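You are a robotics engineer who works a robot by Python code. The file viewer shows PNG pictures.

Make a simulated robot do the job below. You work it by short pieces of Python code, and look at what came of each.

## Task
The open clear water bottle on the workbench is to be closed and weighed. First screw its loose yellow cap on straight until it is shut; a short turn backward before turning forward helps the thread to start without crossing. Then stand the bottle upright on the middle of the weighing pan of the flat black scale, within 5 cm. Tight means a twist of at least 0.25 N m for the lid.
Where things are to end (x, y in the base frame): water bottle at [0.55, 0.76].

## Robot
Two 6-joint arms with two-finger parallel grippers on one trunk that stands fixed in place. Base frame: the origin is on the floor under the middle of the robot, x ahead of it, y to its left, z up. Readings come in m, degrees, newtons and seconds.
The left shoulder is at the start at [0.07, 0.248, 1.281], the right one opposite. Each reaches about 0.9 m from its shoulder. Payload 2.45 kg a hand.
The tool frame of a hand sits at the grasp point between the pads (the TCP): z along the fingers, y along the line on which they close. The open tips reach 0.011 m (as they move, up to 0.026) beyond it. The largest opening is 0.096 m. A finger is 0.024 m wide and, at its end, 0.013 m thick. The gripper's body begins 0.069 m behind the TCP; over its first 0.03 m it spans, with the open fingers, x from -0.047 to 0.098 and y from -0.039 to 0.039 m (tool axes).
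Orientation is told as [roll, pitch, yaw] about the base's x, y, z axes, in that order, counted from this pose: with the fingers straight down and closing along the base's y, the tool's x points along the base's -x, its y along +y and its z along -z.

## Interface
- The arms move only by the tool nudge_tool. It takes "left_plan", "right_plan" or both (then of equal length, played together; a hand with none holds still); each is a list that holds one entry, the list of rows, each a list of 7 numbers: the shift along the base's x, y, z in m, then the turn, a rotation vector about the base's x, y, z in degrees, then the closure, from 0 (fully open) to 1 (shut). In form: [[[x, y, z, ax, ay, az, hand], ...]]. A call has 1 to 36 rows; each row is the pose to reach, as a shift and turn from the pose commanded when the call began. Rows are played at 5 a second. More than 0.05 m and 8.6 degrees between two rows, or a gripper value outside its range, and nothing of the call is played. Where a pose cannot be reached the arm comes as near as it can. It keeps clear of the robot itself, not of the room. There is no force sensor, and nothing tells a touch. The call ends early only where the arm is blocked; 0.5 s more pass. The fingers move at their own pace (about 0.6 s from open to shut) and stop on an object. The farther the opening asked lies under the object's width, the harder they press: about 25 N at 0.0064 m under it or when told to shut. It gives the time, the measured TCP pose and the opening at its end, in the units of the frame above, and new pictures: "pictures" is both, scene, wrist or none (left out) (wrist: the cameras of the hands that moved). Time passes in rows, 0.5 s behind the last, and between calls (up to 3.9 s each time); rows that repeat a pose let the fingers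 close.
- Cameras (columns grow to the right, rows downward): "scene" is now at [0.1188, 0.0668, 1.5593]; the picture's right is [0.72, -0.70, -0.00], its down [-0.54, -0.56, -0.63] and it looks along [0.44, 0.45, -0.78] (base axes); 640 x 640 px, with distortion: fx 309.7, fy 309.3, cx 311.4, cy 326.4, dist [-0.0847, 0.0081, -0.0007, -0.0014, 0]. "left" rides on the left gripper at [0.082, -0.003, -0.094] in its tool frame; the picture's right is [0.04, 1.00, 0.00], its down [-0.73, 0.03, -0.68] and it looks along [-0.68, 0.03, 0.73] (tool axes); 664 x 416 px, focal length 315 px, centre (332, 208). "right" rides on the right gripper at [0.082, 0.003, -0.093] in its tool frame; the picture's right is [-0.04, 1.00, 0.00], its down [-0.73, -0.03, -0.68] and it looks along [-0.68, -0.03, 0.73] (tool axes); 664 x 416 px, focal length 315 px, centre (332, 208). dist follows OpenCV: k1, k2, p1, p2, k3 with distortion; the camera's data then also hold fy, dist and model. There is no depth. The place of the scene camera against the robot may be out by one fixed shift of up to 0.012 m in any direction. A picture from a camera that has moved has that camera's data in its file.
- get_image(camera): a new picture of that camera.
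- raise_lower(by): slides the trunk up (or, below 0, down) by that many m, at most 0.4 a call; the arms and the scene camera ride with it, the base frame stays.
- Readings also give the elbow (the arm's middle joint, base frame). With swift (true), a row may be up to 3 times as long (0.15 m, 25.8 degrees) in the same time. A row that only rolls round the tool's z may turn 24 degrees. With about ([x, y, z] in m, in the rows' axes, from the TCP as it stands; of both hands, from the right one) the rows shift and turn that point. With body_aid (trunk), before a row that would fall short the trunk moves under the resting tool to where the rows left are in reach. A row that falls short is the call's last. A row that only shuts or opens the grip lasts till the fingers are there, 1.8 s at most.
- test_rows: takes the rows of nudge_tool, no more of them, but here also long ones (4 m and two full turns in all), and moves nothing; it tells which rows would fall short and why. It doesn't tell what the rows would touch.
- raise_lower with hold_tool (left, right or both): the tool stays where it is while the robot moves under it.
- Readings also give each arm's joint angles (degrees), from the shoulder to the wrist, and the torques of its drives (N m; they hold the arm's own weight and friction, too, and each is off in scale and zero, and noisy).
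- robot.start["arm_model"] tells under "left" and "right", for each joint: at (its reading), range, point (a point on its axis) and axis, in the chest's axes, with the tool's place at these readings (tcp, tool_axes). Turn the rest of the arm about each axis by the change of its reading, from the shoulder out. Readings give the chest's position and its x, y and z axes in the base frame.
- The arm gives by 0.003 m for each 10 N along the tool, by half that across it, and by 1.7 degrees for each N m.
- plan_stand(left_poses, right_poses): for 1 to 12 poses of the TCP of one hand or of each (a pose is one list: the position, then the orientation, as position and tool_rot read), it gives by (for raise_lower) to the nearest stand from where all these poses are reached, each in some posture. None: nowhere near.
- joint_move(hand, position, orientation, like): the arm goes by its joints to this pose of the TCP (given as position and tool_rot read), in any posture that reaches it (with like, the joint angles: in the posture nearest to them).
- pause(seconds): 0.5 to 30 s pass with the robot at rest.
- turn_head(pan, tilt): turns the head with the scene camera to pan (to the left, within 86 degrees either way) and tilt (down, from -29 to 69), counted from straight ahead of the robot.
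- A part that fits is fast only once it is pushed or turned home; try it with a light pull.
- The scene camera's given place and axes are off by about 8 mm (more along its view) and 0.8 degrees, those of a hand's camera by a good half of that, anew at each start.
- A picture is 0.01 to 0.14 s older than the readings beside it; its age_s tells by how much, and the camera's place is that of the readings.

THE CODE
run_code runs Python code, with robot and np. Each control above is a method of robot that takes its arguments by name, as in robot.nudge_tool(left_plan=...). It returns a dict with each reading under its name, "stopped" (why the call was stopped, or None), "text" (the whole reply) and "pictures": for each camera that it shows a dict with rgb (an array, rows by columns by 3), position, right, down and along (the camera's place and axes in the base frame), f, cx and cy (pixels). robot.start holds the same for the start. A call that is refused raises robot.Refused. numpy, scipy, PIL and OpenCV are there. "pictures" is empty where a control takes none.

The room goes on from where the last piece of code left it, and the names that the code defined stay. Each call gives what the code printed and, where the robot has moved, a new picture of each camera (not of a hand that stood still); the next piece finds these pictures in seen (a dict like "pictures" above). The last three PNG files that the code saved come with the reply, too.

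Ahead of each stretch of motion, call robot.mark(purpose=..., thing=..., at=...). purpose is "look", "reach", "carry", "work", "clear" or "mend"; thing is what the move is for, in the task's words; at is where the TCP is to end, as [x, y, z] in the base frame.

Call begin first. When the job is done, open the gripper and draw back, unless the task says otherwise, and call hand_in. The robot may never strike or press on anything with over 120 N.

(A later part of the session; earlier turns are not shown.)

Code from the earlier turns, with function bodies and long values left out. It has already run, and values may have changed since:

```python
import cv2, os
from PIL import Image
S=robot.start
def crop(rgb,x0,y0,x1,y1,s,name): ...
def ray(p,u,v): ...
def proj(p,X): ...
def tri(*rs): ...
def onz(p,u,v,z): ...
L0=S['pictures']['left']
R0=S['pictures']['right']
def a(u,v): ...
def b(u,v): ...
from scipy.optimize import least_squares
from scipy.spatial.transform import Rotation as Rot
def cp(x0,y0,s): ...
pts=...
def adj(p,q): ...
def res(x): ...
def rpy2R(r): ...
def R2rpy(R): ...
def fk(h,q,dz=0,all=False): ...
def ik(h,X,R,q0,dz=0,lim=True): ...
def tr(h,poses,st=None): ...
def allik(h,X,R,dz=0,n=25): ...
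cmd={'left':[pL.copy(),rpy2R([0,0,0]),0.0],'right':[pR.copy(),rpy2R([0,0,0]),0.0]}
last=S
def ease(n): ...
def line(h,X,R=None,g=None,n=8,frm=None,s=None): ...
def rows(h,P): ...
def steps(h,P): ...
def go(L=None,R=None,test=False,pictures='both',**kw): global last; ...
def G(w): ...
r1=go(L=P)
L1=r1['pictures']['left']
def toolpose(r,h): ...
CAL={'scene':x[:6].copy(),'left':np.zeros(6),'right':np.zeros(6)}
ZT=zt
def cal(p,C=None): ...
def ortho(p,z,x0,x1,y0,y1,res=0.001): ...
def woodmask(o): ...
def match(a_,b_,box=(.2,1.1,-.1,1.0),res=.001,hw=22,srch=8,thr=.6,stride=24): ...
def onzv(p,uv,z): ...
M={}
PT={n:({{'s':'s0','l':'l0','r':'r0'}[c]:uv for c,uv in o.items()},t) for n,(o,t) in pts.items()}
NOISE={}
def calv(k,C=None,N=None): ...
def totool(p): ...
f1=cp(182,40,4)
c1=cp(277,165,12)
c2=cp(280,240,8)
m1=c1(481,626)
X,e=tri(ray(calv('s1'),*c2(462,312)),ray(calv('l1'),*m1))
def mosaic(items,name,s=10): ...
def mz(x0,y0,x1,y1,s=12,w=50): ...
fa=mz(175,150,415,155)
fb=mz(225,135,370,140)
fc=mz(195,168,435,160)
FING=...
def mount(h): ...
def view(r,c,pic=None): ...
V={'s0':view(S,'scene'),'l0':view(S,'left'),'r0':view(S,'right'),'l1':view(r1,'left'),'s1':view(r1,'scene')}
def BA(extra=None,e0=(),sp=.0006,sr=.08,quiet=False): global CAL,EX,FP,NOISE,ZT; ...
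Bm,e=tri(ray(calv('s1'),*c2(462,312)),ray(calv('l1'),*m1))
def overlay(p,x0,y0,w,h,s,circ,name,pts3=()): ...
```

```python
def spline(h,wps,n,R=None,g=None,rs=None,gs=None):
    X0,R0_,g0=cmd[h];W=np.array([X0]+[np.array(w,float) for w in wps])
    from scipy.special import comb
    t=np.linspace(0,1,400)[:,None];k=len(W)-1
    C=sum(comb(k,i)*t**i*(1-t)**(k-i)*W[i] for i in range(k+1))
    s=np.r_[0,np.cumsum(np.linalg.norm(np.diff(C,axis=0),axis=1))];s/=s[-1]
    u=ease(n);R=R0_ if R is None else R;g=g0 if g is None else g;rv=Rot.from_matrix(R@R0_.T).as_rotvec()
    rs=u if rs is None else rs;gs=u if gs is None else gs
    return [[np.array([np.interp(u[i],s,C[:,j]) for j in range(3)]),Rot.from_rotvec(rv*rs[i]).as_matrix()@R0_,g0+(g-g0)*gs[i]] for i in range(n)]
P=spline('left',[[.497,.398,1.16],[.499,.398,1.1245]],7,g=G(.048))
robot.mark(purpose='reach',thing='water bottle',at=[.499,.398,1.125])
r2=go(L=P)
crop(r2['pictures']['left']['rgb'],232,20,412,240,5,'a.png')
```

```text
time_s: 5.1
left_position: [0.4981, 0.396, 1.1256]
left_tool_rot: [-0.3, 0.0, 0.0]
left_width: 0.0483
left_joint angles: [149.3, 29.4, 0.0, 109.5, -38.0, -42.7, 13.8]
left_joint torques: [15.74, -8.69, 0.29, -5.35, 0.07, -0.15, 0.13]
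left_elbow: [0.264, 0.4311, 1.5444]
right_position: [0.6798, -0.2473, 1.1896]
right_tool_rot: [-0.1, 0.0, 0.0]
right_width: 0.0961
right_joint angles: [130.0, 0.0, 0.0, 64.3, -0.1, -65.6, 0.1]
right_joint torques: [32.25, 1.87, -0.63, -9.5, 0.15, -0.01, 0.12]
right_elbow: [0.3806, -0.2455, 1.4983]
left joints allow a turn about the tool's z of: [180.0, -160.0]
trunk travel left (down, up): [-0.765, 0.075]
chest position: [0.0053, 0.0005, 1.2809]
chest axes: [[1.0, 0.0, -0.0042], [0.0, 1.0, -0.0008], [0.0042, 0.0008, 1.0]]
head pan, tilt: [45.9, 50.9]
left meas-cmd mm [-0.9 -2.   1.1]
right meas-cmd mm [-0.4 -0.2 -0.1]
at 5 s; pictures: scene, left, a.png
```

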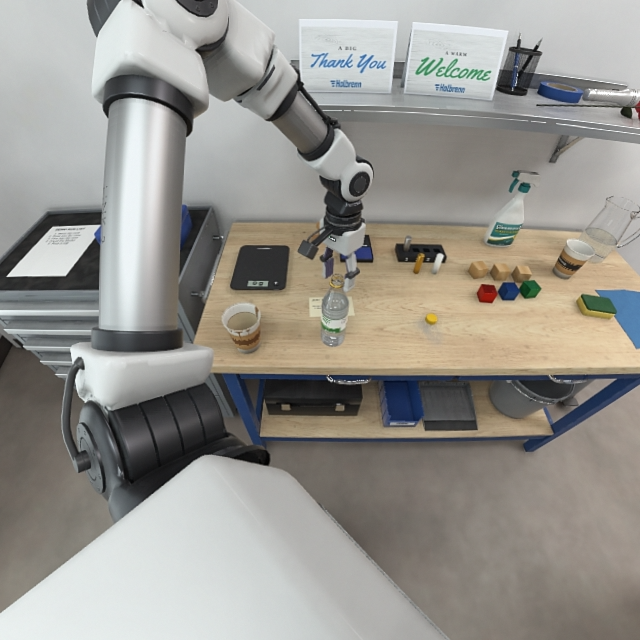

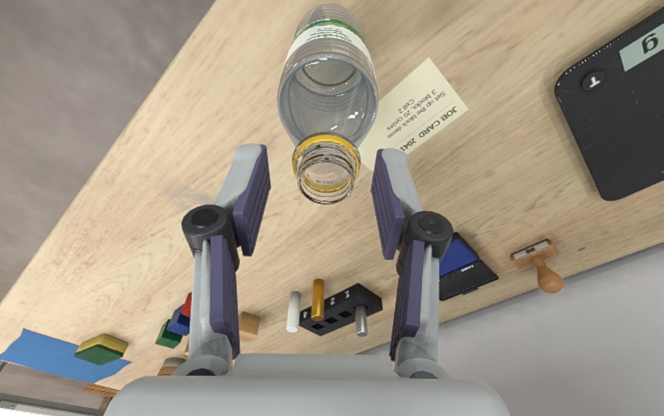

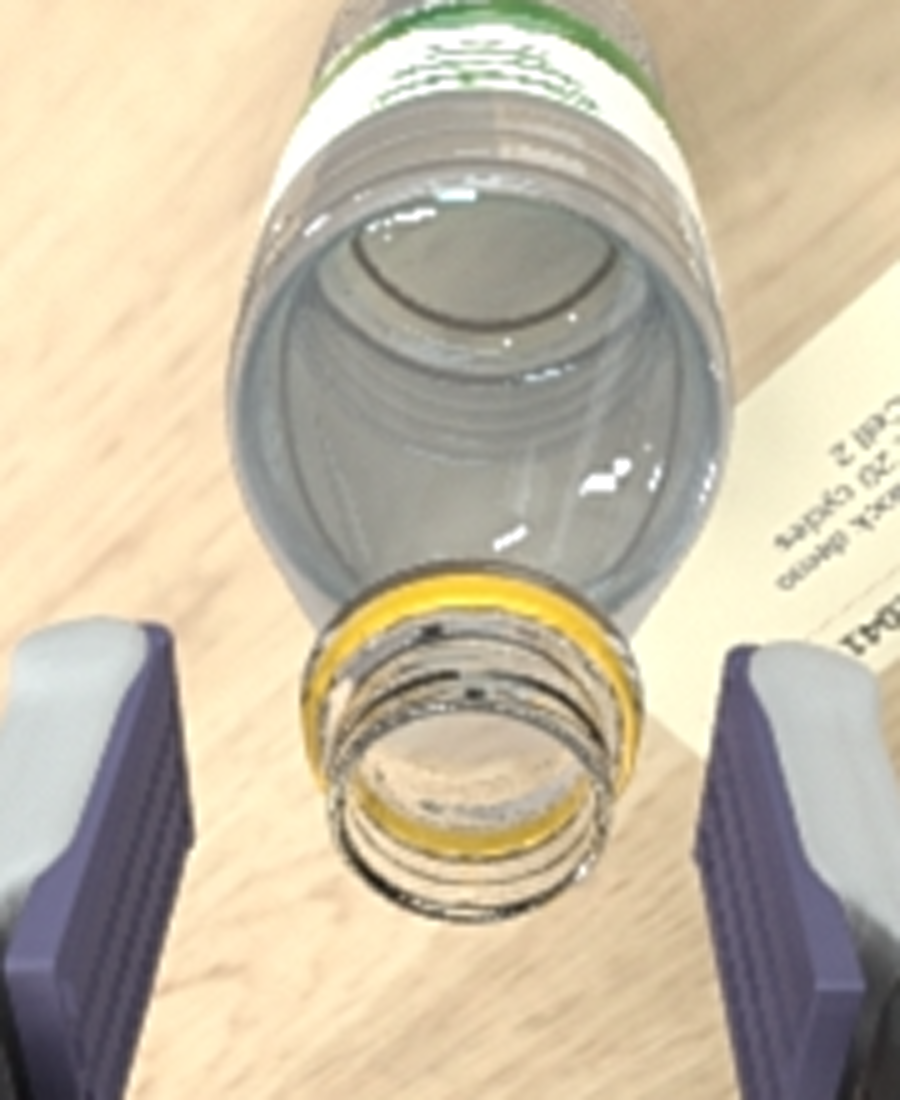

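```python
V['l2']=view(r2,'left');V['s2']=view(r2,'scene')
M[('l1','l2')]=match('l1','l2');M[('l0','l2')]=match('l0','l2');M[('s2','l2')]=match('s2','l2',thr=.55)
print({k:len(v) for k,v in M.items()})
crop(V['l2']['rgb'],286,126,366,211,12,'a.png')
crop(V['l0']['rgb'],193,32,263,102,14,'b.png')
mosaic([(V['l2']['rgb'],235,135,50,70),(V['l2']['rgb'],360,140,50,70)],'c.png',12)
```

```text
{('l0', 'l1'): 91, ('s0', 'l0'): 175, ('s1', 'l1'): 154, ('l1', 'l2'): 147, ('l0', 'l2'): 77, ('s2', 'l2'): 170}
at 5 s; pictures: a.png, b.png, c.png
```

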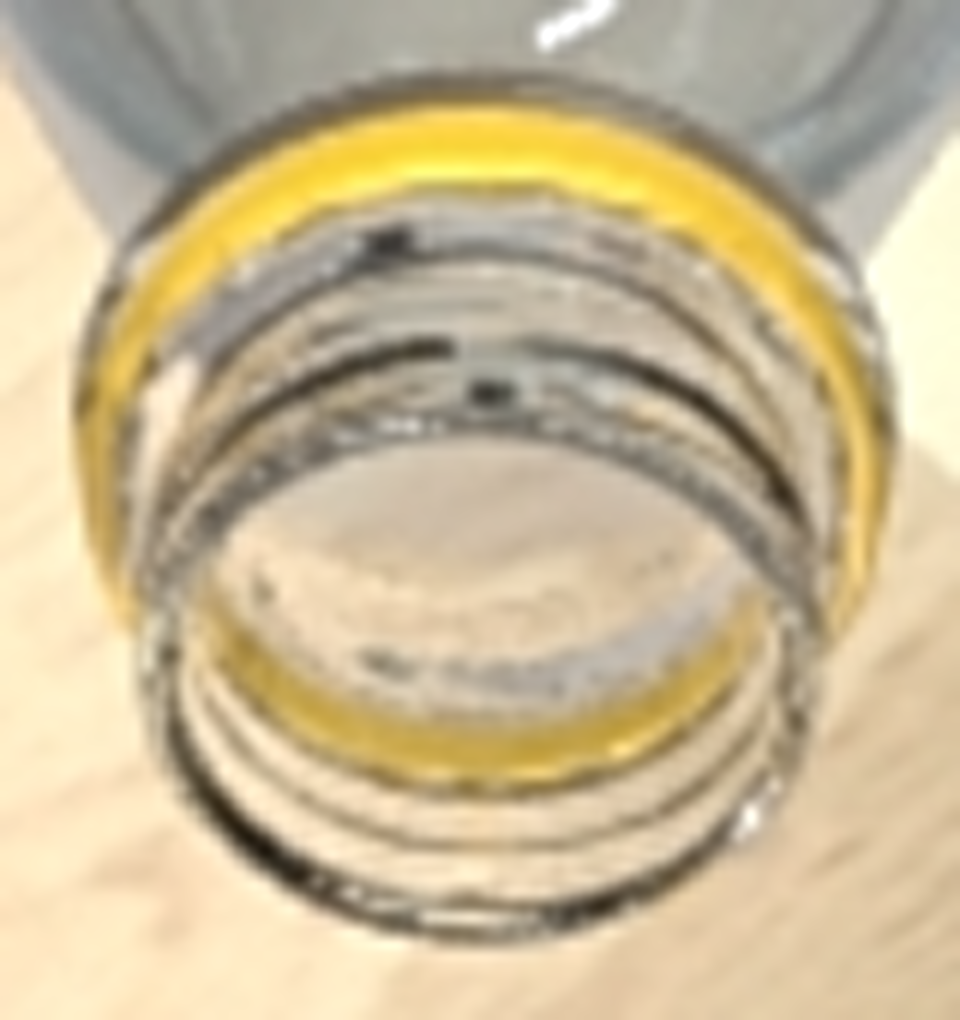

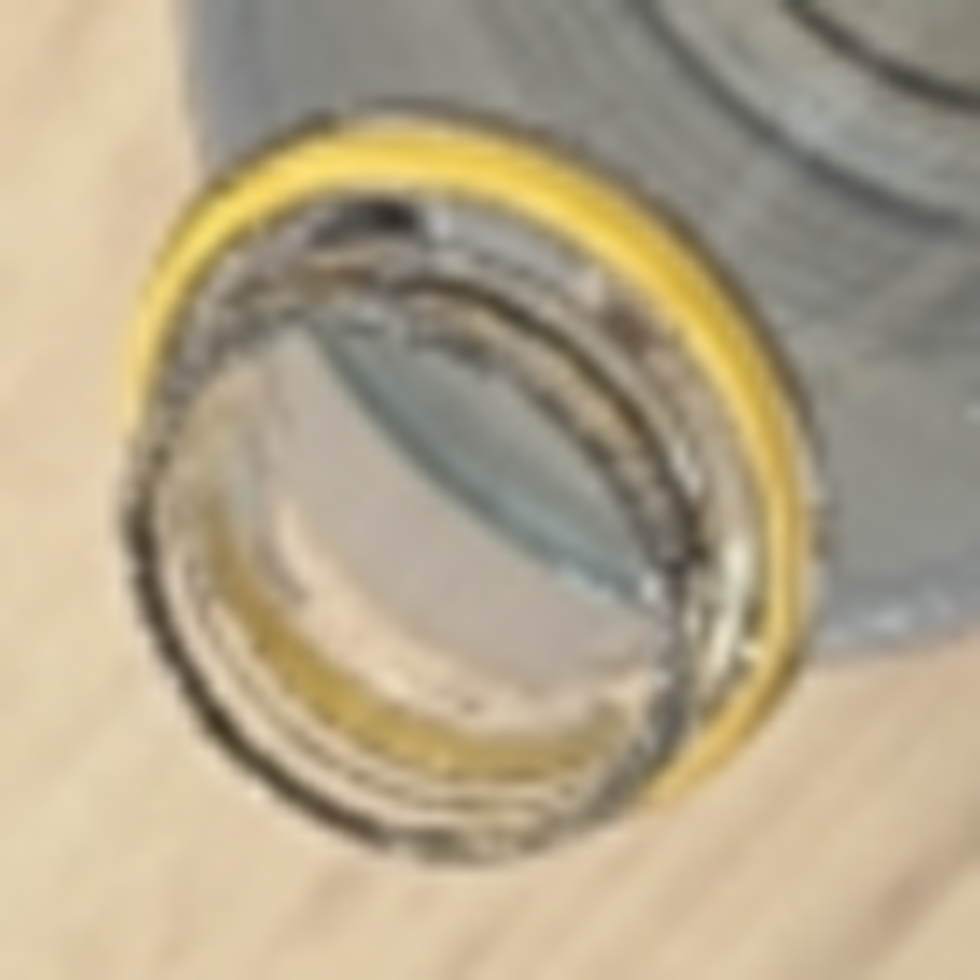

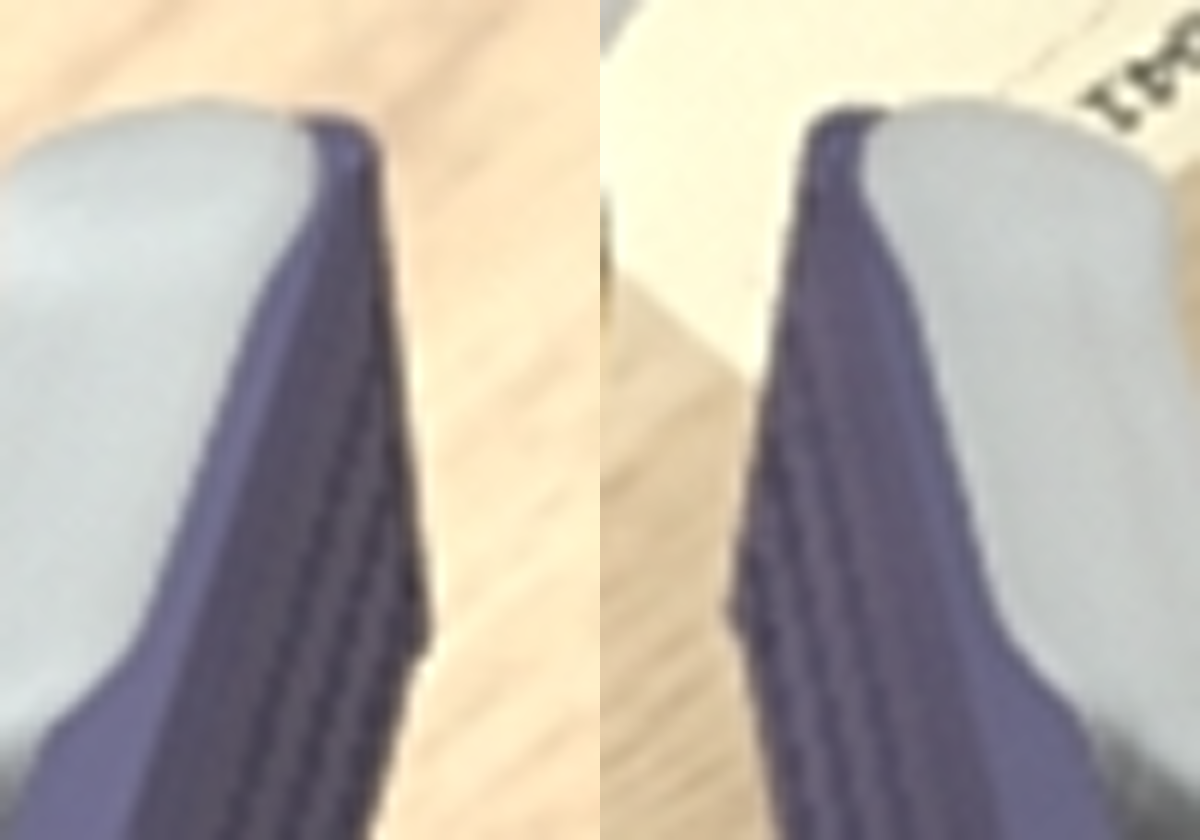

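```python
fd=mz(235,135,360,140);FING.append(('l2',.0483,[fd(378,130),fd(434,645),fd(810,122),fd(726,625)]))
e2=cp(286,126,12);e0_=cp(193,32,14)
RIM={'l2':[e2(*p) for p in [(138,660),(160,760),(230,858),(340,922),(480,946),(620,920),(740,848),(805,755),(824,660),(480,405),(320,432),(650,440)]],
     'l1':[c1(*p) for p in [(256,640),(290,715),(370,775),(480,800),(590,778),(670,715),(704,630),(480,458)]],
     'l0':[e0_(*p) for p in [(122,510),(150,650),(240,775),(370,850),(480,864),(600,825),(680,745)]]}
RING={'l2':[e2(*p) for p in [(480,100),(330,130),(200,215),(110,340),(640,130),(780,230),(865,370)]],
      'l1':[c1(*p) for p in [(490,250),(370,270),(280,330),(610,275),(700,350)]],
      'l0':[e0_(*p) for p in [(400,122),(280,152),(190,230),(540,150),(670,250),(770,400),(805,540)]]}
def circ_res(p,uv,c,z,r):
    X=onzv(p,np.array(uv),z);d=np.linalg.norm(X-p['position'],axis=1)
    return (np.linalg.norm(X[:,:2]-c,axis=1)-r)/(d/p['f'])/.5
def ex(cs,z,E):
    r=[]
    for k in RIM:
        c=E[4:6] if k=='l0' else E[:2]
        r+=[circ_res(cs[k],RIM[k],c,E[2],E[3]),circ_res(cs[k],RING[k],c,E[2]-E[6],E[7])]
    return r
PT.pop('mouth1');BA(ex,[.499,.398,1.109,.0128,.433,.406,.015,.0155])
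Bm=EX[:3].copy();RM,DR,RR=EX[3],EX[6],EX[7]
X,R=calv('l2')['T'];print('mouth in tool',R.T@(Bm-X),'height',Bm[2]-ZT)
print(V['l2']['Tread'][0],V['l2']['Tcam'][0])
overlay(calv('l2'),266,0,120,215,6,[(Bm,RM),(Bm-[0,0,DR],RR),([*Bm[:2],1.03],.032),([*Bm[:2],ZT+.005],.032)],'a.png')
```

```text
cost 60.13812058438546 1844 ZT 0.8973385882748642 0.0017999899084258442
left [ 4.1344  4.1776 -0.5547] [-0.09   -0.1121 -0.1906] sd [0.47   0.2511 0.7231] [0.0725 0.0883 0.0951]
right [ 5.3977 -1.6025  3.451 ] [ 0.1551  0.0799 -0.0705] scene [-8.7457 11.6537 -6.7869] [ 0.2288 -0.4298 -0.1017]
l0 [0.2072 0.1967 0.2273] [ 0.0648 -0.0003 -0.0713] pose [0.442  0.472  1.2227] [-0.03  0.01  0.  ]
r0 [0.0515 0.019  0.0367] [-0.0054 -0.0088  0.0036] pose [ 0.6798 -0.2481  1.1892] [-0.14  0.04 -0.02]
l1 [-0.1675 -0.2773 -0.6889] [-0.0734  0.0128  0.0559] pose [0.4351 0.4007 1.1668] [-0.01  0.2   0.  ]
l2 [-0.0458  0.0017  0.2606] [ 0.0007 -0.0225  0.0074] pose [0.4972 0.3959 1.1258] [-0.28 -0.04  0.04]
FP [0.0119 0.0001 0.0108 0.0232 0.0107 0.0242] sd [0.0001 0.0002 0.0005 0.0006 0.0005 0.0006]
EX [0.4982 0.398  1.11   0.0127 0.4334 0.4054 0.0155 0.0154] sd [0.0014 0.0004 0.0018 0.0002 0.0009 0.0007 0.0004 0.0003]
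mouth in tool [-0.001   0.0021  0.0158] height 0.21261584274672296
[0.4981 0.396  1.1256] [0.4965 0.3959 1.1254]
at 5 s; pictures: a.png
```

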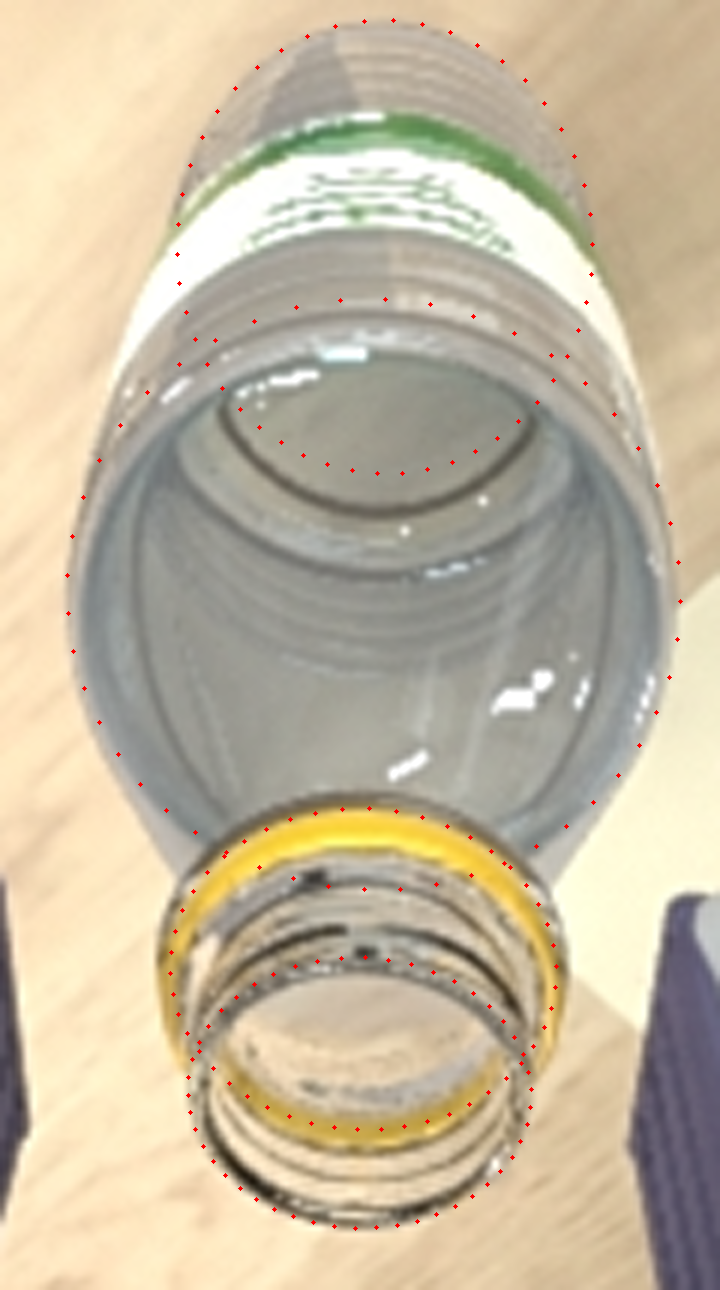

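```python
X=cmd['left'][0]+[.0008,.002,-.0005];Rr=cmd['left'][1]
P=[[X,Rr,G(w)] for w in(.042,.033,.025,.015,.015)]
r3=go(L=P)
crop(r3['pictures']['left']['rgb'],252,80,392,240,6,'a.png')
```

```text
time_s: 6.4
left_position: [0.4974, 0.3981, 1.1255]
left_tool_rot: [-0.2, -0.1, 0.0]
left_width: 0.0252
left_joint angles: [149.3, 29.8, 0.0, 109.3, -38.5, -42.9, 13.9]
left_joint torques: [15.51, -7.94, 0.06, -5.02, 0.0, -0.17, 0.12]
left_elbow: [0.2634, 0.4342, 1.5471]
right_position: [0.6798, -0.2472, 1.1895]
right_tool_rot: [-0.1, 0.0, 0.0]
right_width: 0.0961
right_joint angles: [130.0, 0.0, 0.0, 64.3, -0.1, -65.6, 0.1]
right_joint torques: [33.76, 1.99, -0.69, -8.99, 0.1, -0.04, 0.23]
right_elbow: [0.3806, -0.2455, 1.4983]
left joints allow a turn about the tool's z of: [180.0, -160.0]
trunk travel left (down, up): [-0.765, 0.075]
chest position: [0.0053, 0.0006, 1.2809]
chest axes: [[1.0, 0.0, -0.0042], [0.0, 1.0, -0.0009], [0.0042, 0.0009, 1.0]]
head pan, tilt: [45.9, 50.9]
left meas-cmd mm [-2.4 -1.9  1.5]
right meas-cmd mm [-0.4 -0.1 -0.2]
at 6 s; pictures: scene, left, a.png
```

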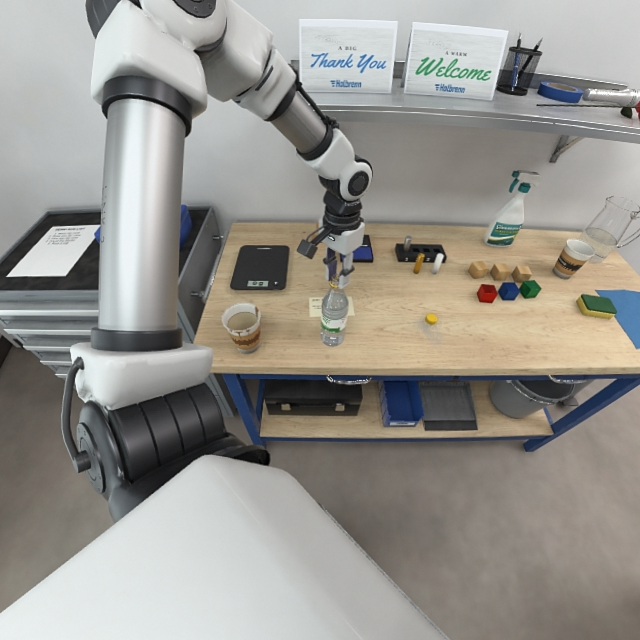

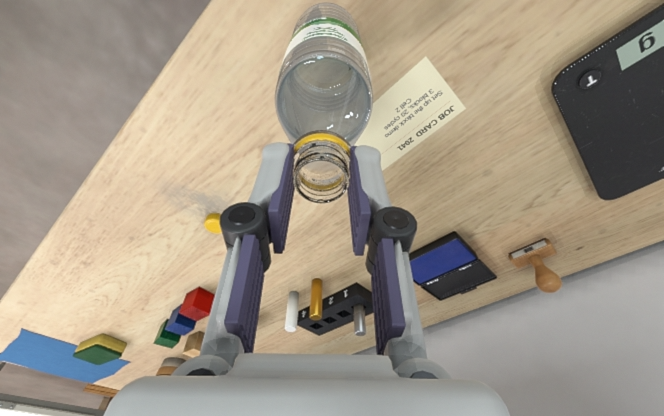

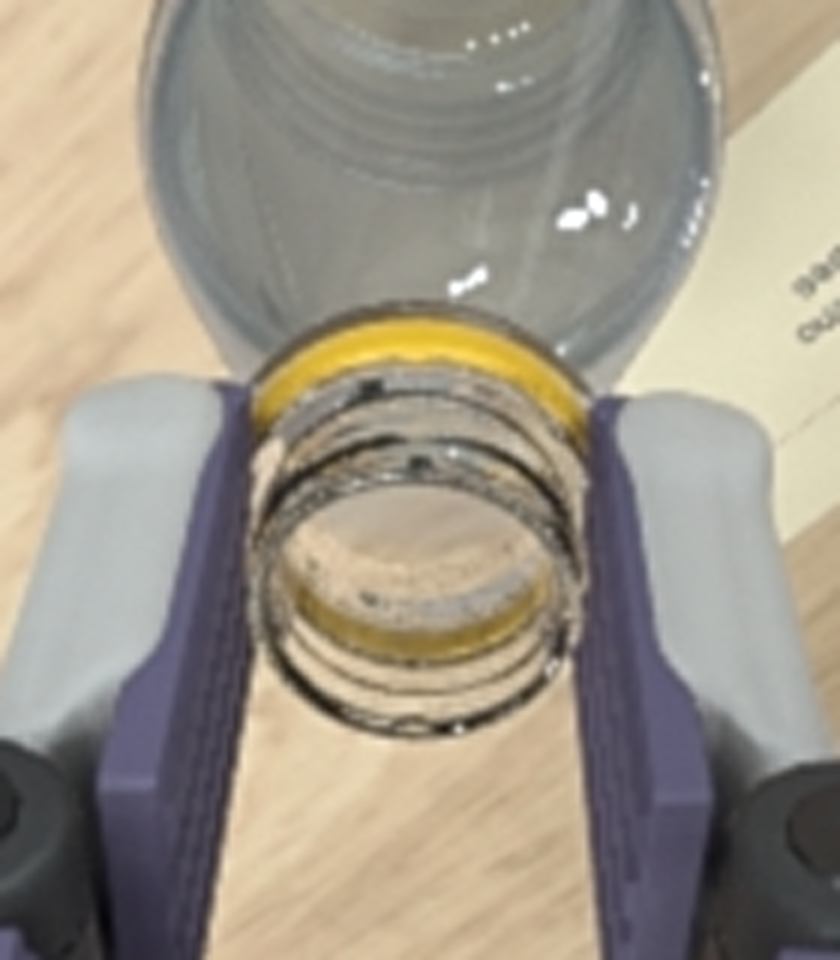

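```python
V['l3']=view(r3,'left')
Xgrip=cmd['left'][0].copy();print(Xgrip)
robot.mark(purpose='carry',thing='water bottle',at=[.72,.115,1.125])
r4=go(L=line('left',Xgrip+[.002,-.002,.02],n=5))
V['l4']=view(r4,'left')
mosaic([(V['l3']['rgb'],262,0,120,215),(V['l4']['rgb'],262,0,120,215)],'a.png',5)
```

```text
[0.4998 0.4    1.124 ]
time_s: 7.7
left_position: [0.4997, 0.3967, 1.1459]
left_tool_rot: [-0.3, 0.0, 0.0]
left_width: 0.0252
left_joint angles: [151.5, 29.0, 0.0, 108.4, -36.1, -45.6, 12.2]
left_joint torques: [17.15, -9.33, -0.02, -6.61, 0.11, -0.07, 0.14]
left_elbow: [0.2527, 0.43, 1.5583]
right_position: [0.6799, -0.2469, 1.1896]
right_tool_rot: [-0.1, 0.0, 0.0]
right_width: 0.0961
right_joint angles: [130.0, 0.0, 0.0, 64.3, -0.1, -65.6, 0.1]
right_joint torques: [32.35, 2.09, -0.76, -8.98, 0.07, -0.11, 0.26]
right_elbow: [0.376, -0.251, 1.4988]
left joints allow a turn about the tool's z of: [180.0, -160.0]
trunk travel left (down, up): [-0.765, 0.075]
chest position: [0.0056, 0.0009, 1.2808]
chest axes: [[1.0, 0.0, -0.0045], [0.0, 1.0, -0.0011], [0.0045, 0.0011, 1.0]]
head pan, tilt: [45.9, 50.9]
left meas-cmd mm [-2.1 -1.3  1.9]
right meas-cmd mm [-0.3  0.2 -0.1]
at 8 s; pictures: scene, left, a.png
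```

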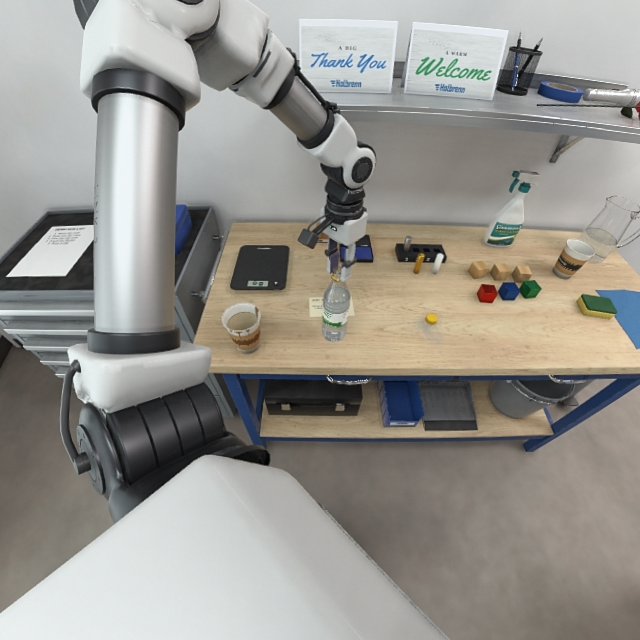

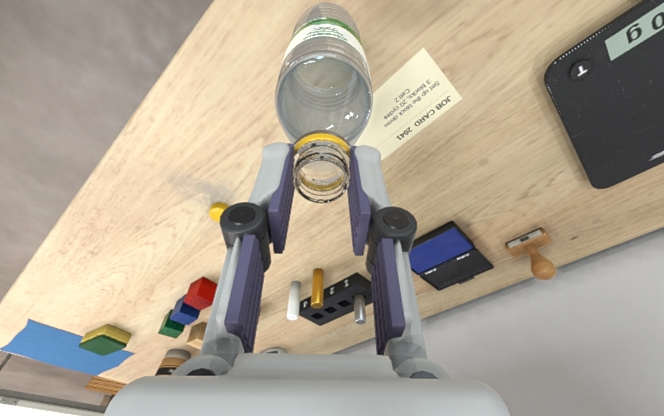

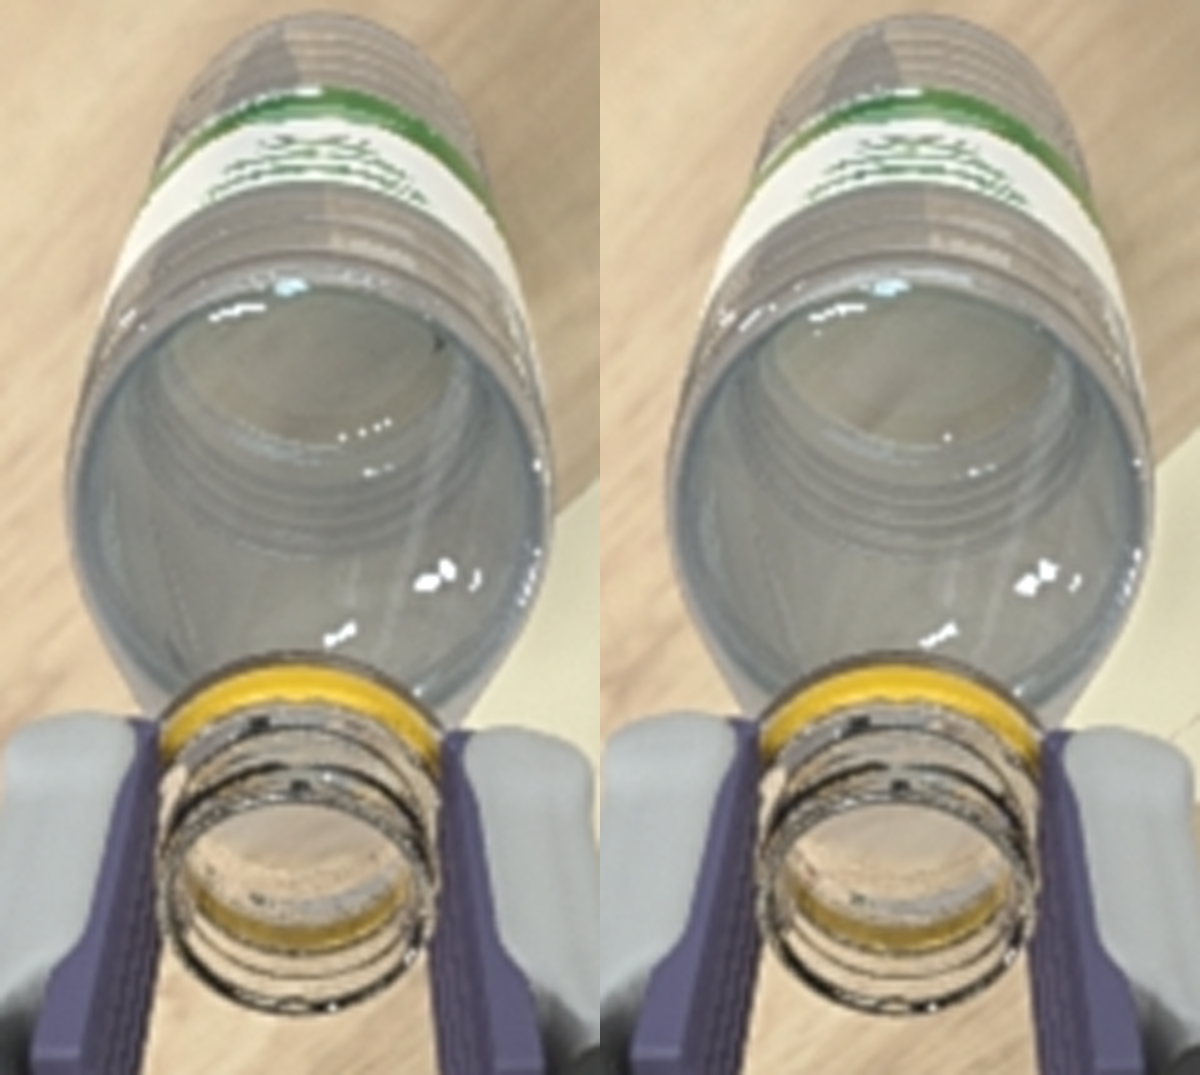

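```python
print('cap',tri(ray(calv('s2'),431.4,318.9),ray(calv('l4'),219,212)))
p=calv('l4');o,_=ortho(p,ZT,.5,.9,0.0,.4,.0005)
o=o.copy();cv2.circle(o,(int((.72-.5)/.0005),int(.12/.0005)),64,(255,0,0),2)
cv2.line(o,(0,int(.265/.0005)),(int(.265/.0005),0),(0,0,255),1)
Image.fromarray(o).save('a.png')
SP=np.array([.72,.12]);YR=65;RRt=rpy2R([0,-90,YR]);ZG=1.005
pre=np.r_[SP,ZG]-RRt[:,2]*.10
PL=spline('left',[[*(Xgrip[:2]+[.05,-.06]),1.146],[*(SP+[.001,.001]),1.15],[*(SP+[.001,.001]),1.142]],20)
u=ease(20)
PL=line('left',[*(SP+.001),1.14],n=20)
zz=np.r_[np.full(15,1.144),1.144-(1.144-1.1240)*ease(8)]
PL=PL+[[PL[-1][0].copy(),PL[-1][1],PL[-1][2]] for i in range(3)]
for q_,z_ in zip(PL,zz):q_[0][2]=z_
PR=spline('right',[[.66,-.12,1.03],pre],23,R=RRt)
go(L=PL,R=PR,test=True)
q=np.array(last['right_joint angles'])
for X,R,g in PR[::3]+[PR[-1]]:
    q,e=ik('right',X,R,q);print(X.round(3),q.round(0),round(e,2))
print(np.array([q_[0] for q_ in PL[-10:]]))
```

```text
cap (array([0.7421, 0.2441, 0.904 ]), [0.0003, 0.0003])
left 23 (np.float64(0.027629360266909063), np.float64(0.0))
right 23 (np.float64(0.02326135106682642), np.float64(7.286897362772429))
every row is in reach
[ 0.68  -0.246  1.188] [129.  -0.   0.  63.   0. -66.  -0.] 0.0
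[ 0.678 -0.231  1.171] [131.  -0.   0.  71.   5. -54.  -6.] 0.0
[ 0.674 -0.2    1.136] [133.  -1.   0.  85.  22. -34. -27.] 0.0
[ 0.671 -0.153  1.093] [130.  -2.   0.  95.  80. -25. -92.] 0.0
[ 0.669 -0.097  1.052] [ 120.   -4.    0.   98.  118.  -44. -139.] 0.0
[ 0.671 -0.04   1.024] [ 109.   -7.    0.   90.  124.  -63. -153.] 0.0
[0.675 0.005 1.01 ] [ 100.   -9.    0.   79.  124.  -73. -159.] 0.0
[0.678 0.028 1.005] [  95.  -10.    0.   72.  123.  -77. -160.] 0.0
[0.678 0.029 1.005] [  94.  -10.    0.   71.  123.  -77. -160.] 0.0
[[0.6758 0.1781 1.144 ]
 [0.6889 0.1616 1.144 ]
 [0.7001 0.1475 1.1432]
 [0.7091 0.1361 1.1411]
 [0.7156 0.1278 1.1378]
 [0.7197 0.1227 1.134 ]
 [0.721  0.121  1.1302]
 [0.721  0.121  1.1269]
 [0.721  0.121  1.1248]
 [0.721  0.121  1.124 ]]
at 8 s; pictures: scene, a.png
```

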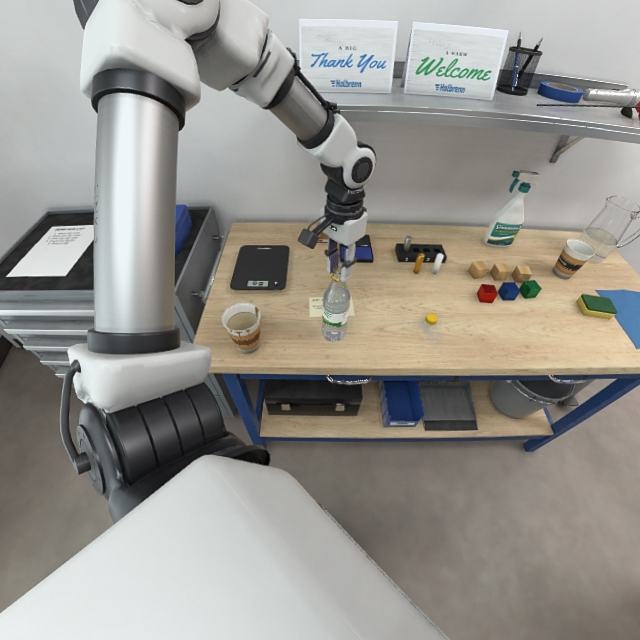

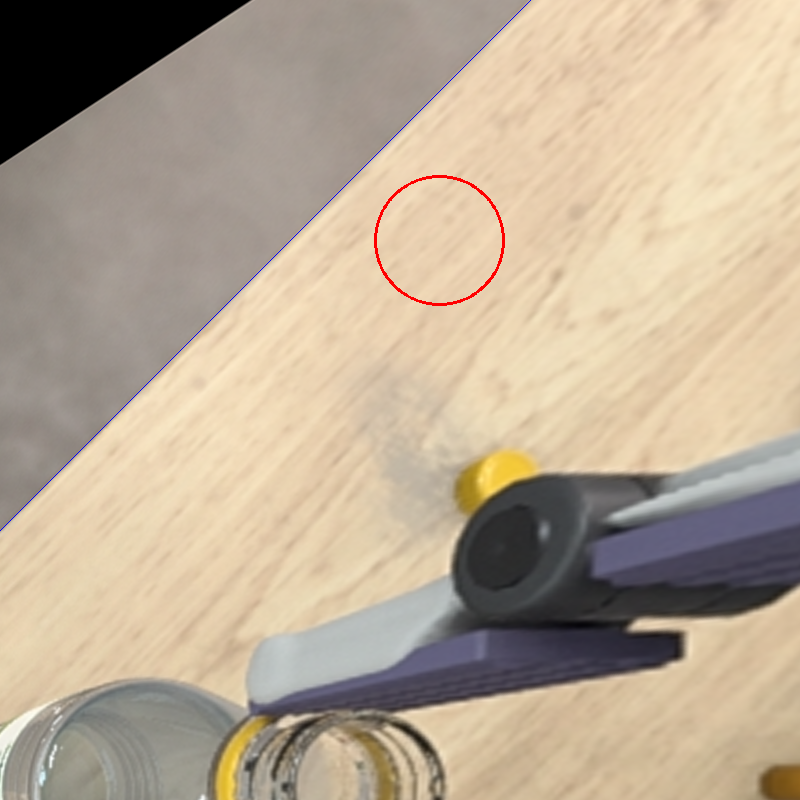

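```python
robot.mark(purpose='carry',thing='water bottle',at=[.721,.121,1.124])
r5=go(L=PL,R=PR)
V['l5']=view(r5,'left');V['r5']=view(r5,'right');V['s5']=view(r5,'scene')
mosaic([(V['l3']['rgb'],262,0,120,215),(V['l5']['rgb'],262,0,120,215)],'a.png',5)
crop(V['r5']['rgb'],232,0,432,300,4,'b.png')
```

```text
time_s: 13.3
left_position: [0.7203, 0.1186, 1.127]
left_tool_rot: [0.1, -0.1, 0.0]
left_width: 0.0252
left_joint angles: [116.2, -12.1, 0.0, 45.8, 5.5, -69.6, 9.1]
left_joint torques: [25.57, 1.4, 0.1, -7.85, 0.19, -0.18, 0.09]
left_elbow: [0.4123, 0.1691, 1.4156]
right_position: [0.674, 0.027, 1.0045]
right_tool_rot: [44.1, -89.8, 20.8]
right_width: 0.0961
right_joint angles: [95.8, -10.5, 0.0, 74.4, 123.9, -78.6, -161.9]
right_joint torques: [32.95, 1.72, -1.01, -4.92, 0.5, -1.26, 0.12]
right_elbow: [0.4428, -0.1777, 1.289]
left joints allow a turn about the tool's z of: [180.0, -160.0]
right joints allow a turn about the tool's z of: [330.0, -10.0]
trunk travel left (down, up): [-0.765, 0.075]
chest position: [0.0069, -0.0, 1.2806]
chest axes: [[1.0, 0.0, -0.0053], [0.0, 1.0, -0.0001], [0.0053, 0.0001, 1.0]]
head pan, tilt: [45.9, 50.9]
left meas-cmd mm [-0.7 -2.4  3. ]
right meas-cmd mm [-3.7382 -2.3692 -0.5   ]
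at 13 s; pictures: scene, right, left, a.png, b.png
```

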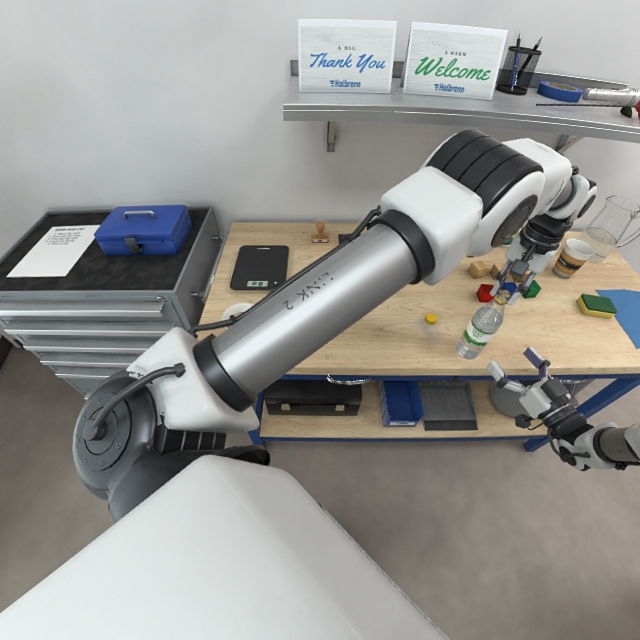

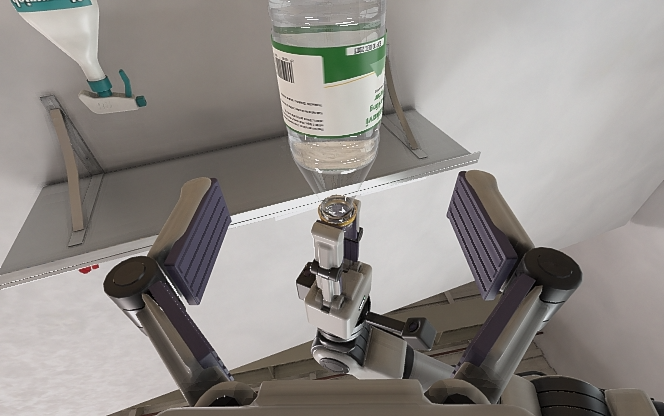

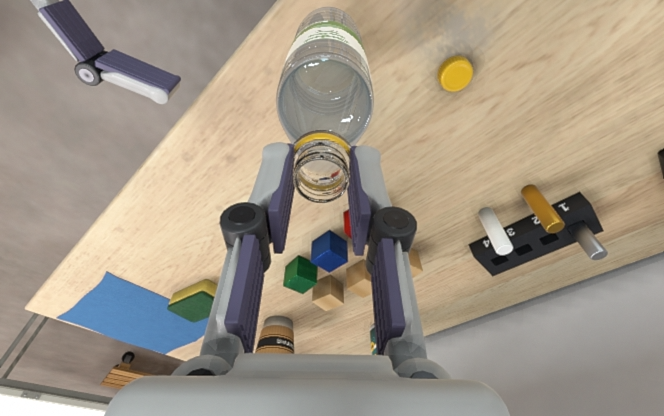

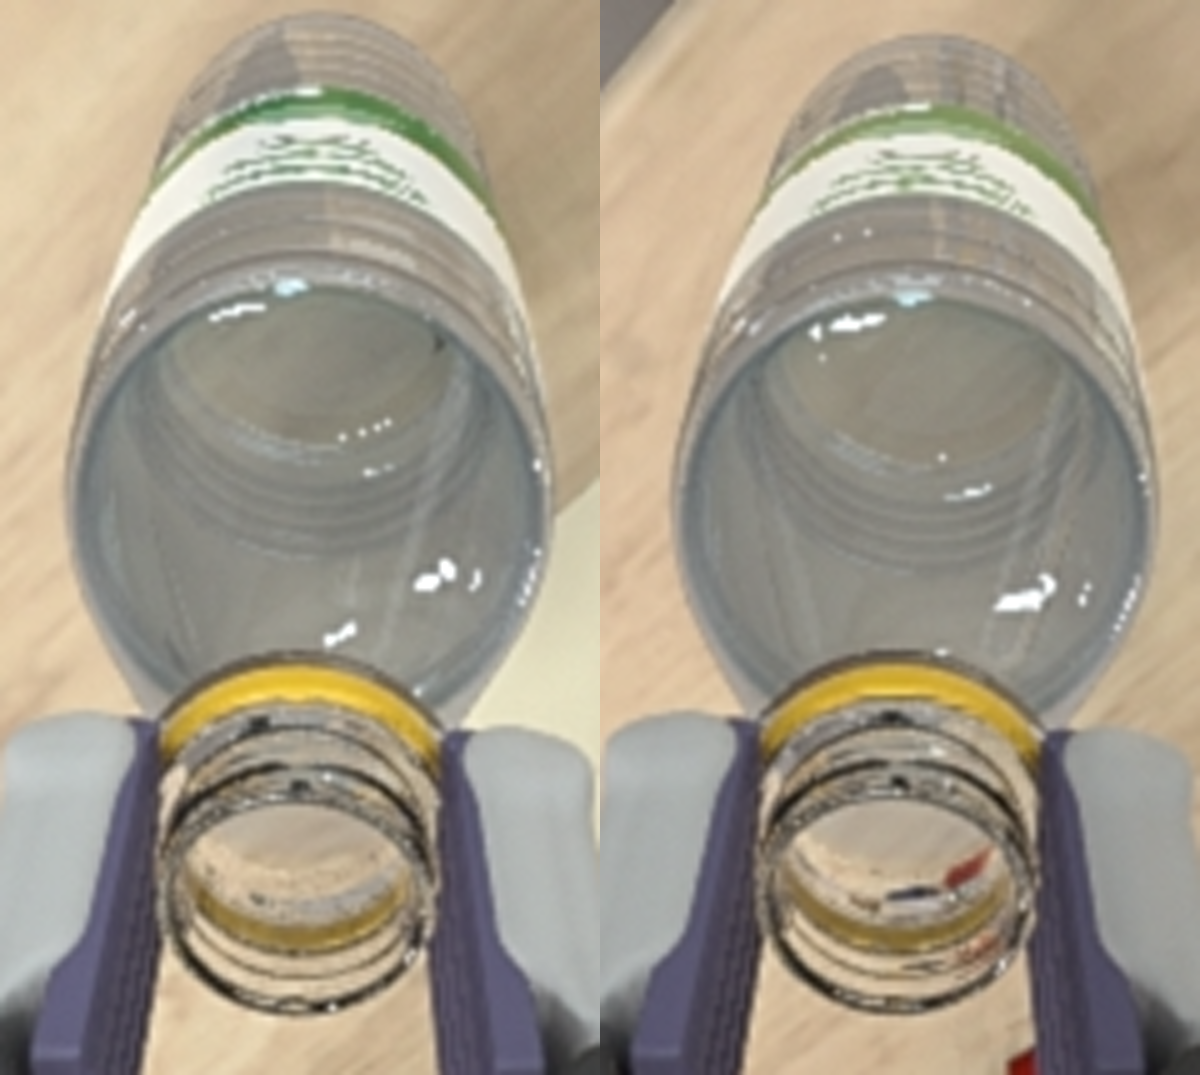

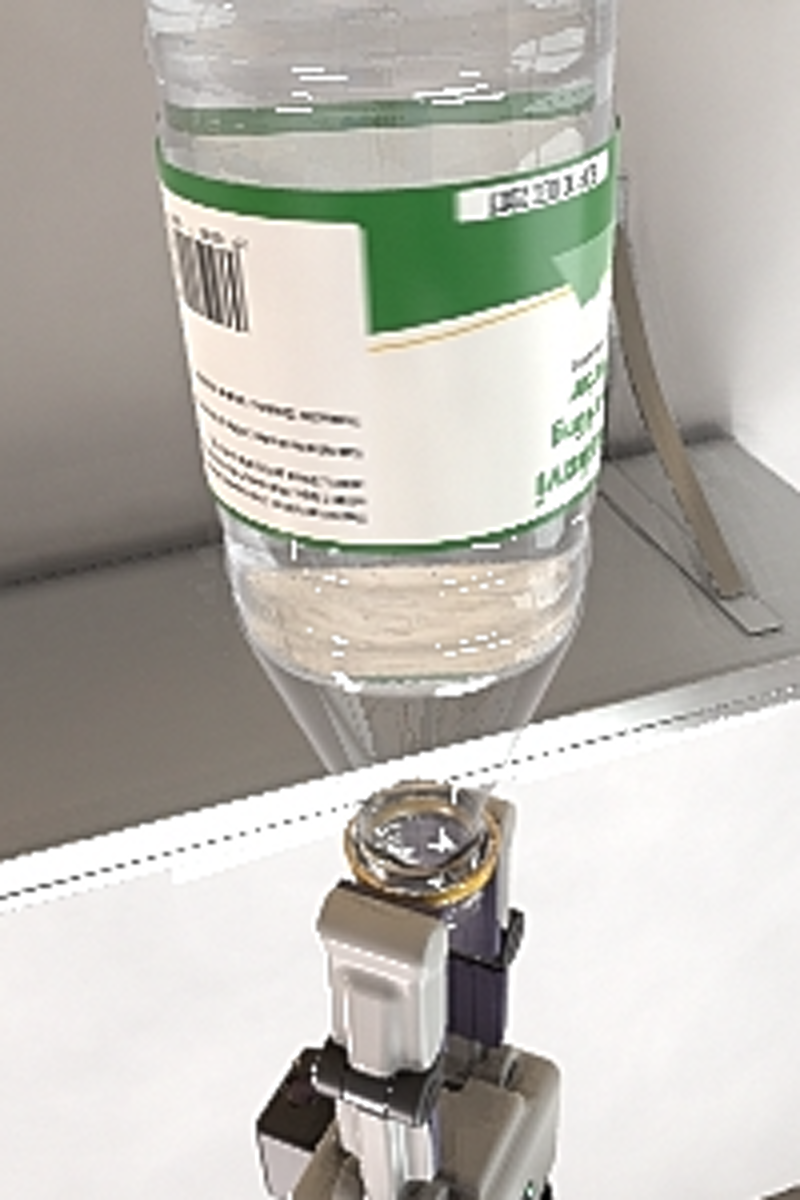

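```python
M[('l2','l5')]=match('l2','l5',srch=10);M[('l0','l5')]=match('l0','l5',srch=10);M[('s0','l5')]=match('s0','l5',thr=.55,srch=10);M[('l2','l3')]=match('l2','l3',stride=40);M[('l3','l4')]=match('l3','l4',stride=40);M[('l4','l5')]=match('l4','l5',srch=10)
M[('s0','r0')]=match('s0','r0',box=(.7,1.4,-.45,.3),thr=.55,srch=12)
print({k:len(v) for k,v in M.items()})
BA(ex,EX)
crop(V['l5']['rgb'],425,45,485,105,14,'a.png')
mosaic([(V['l3']['rgb'],275,0,100,70),(V['l5']['rgb'],275,0,100,70)],'b.png',8)
```

```text
{('l0', 'l1'): 91, ('s0', 'l0'): 175, ('s1', 'l1'): 154, ('l1', 'l2'): 147, ('l0', 'l2'): 77, ('s2', 'l2'): 170, ('l2', 'l5'): 46, ('l0', 'l5'): 50, ('s0', 'l5'): 71, ('l2', 'l3'): 63, ('l3', 'l4'): 74, ('l4', 'l5'): 19, ('s0', 'r0'): 82}
cost 83.36248691056406 2678 ZT 0.8972578437683083 0.0009099519836682798
left [ 4.1392  4.1057 -0.6625] [-0.1058 -0.0953 -0.2153] sd [0.4554 0.1739 0.6977] [0.0524 0.0677 0.0688]
right [ 5.3249 -1.9315  3.41  ] [ 0.0571  0.1261 -0.1498] scene [-8.78   11.2958 -7.0832] [ 0.241  -0.4465 -0.0742]
l0 [0.2755 0.0692 0.2047] [ 0.0626  0.0002 -0.0664] pose [0.4421 0.4718 1.2226] [-0.03  0.01  0.01]
r0 [ 0.2228  0.0693 -0.0221] [ 0.0021 -0.0057  0.01  ] pose [ 0.6799 -0.2481  1.1892] [-0.13  0.05 -0.02]
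l1 [-0.1255 -0.3744 -0.7525] [-0.084   0.0044  0.0611] pose [0.4352 0.4006 1.1667] [-0.02  0.19  0.01]
l2 [ 0.0079 -0.0671  0.1894] [-0.01   -0.0294  0.0117] pose [0.4973 0.3959 1.1257] [-0.29 -0.05  0.05]
l3 [-0.1238  0.2471 -0.0942] [-0.0188 -0.0009  0.0554] pose [0.4977 0.3983 1.1258] [-0.18 -0.11  0.05]
l4 [0.1669 0.3675 0.2527] [ 0.0612 -0.0283 -0.0244] pose [0.5    0.3971 1.1464] [-0.25 -0.06  0.04]
l5 [-0.4193 -0.4105  0.0137] [-0.0196  0.0508 -0.0227] pose [0.7196 0.1184 1.1267] [ 0.08 -0.06  0.09]
r5 [ 0. -0.  0.] [-0.  0. -0.] pose [0.6749 0.0271 1.0048] [ 51.34 -89.77  13.59]
FP [0.0119 0.0001 0.0108 0.0231 0.0108 0.0242] sd [0.0001 0.0002 0.0005 0.0005 0.0005 0.0005]
EX [0.4983 0.3979 1.1099 0.0127 0.4334 0.4053 0.0155 0.0154] sd [0.0013 0.0003 0.0016 0.0002 0.0008 0.0006 0.0004 0.0003]
at 13 s; pictures: a.png, b.png
```

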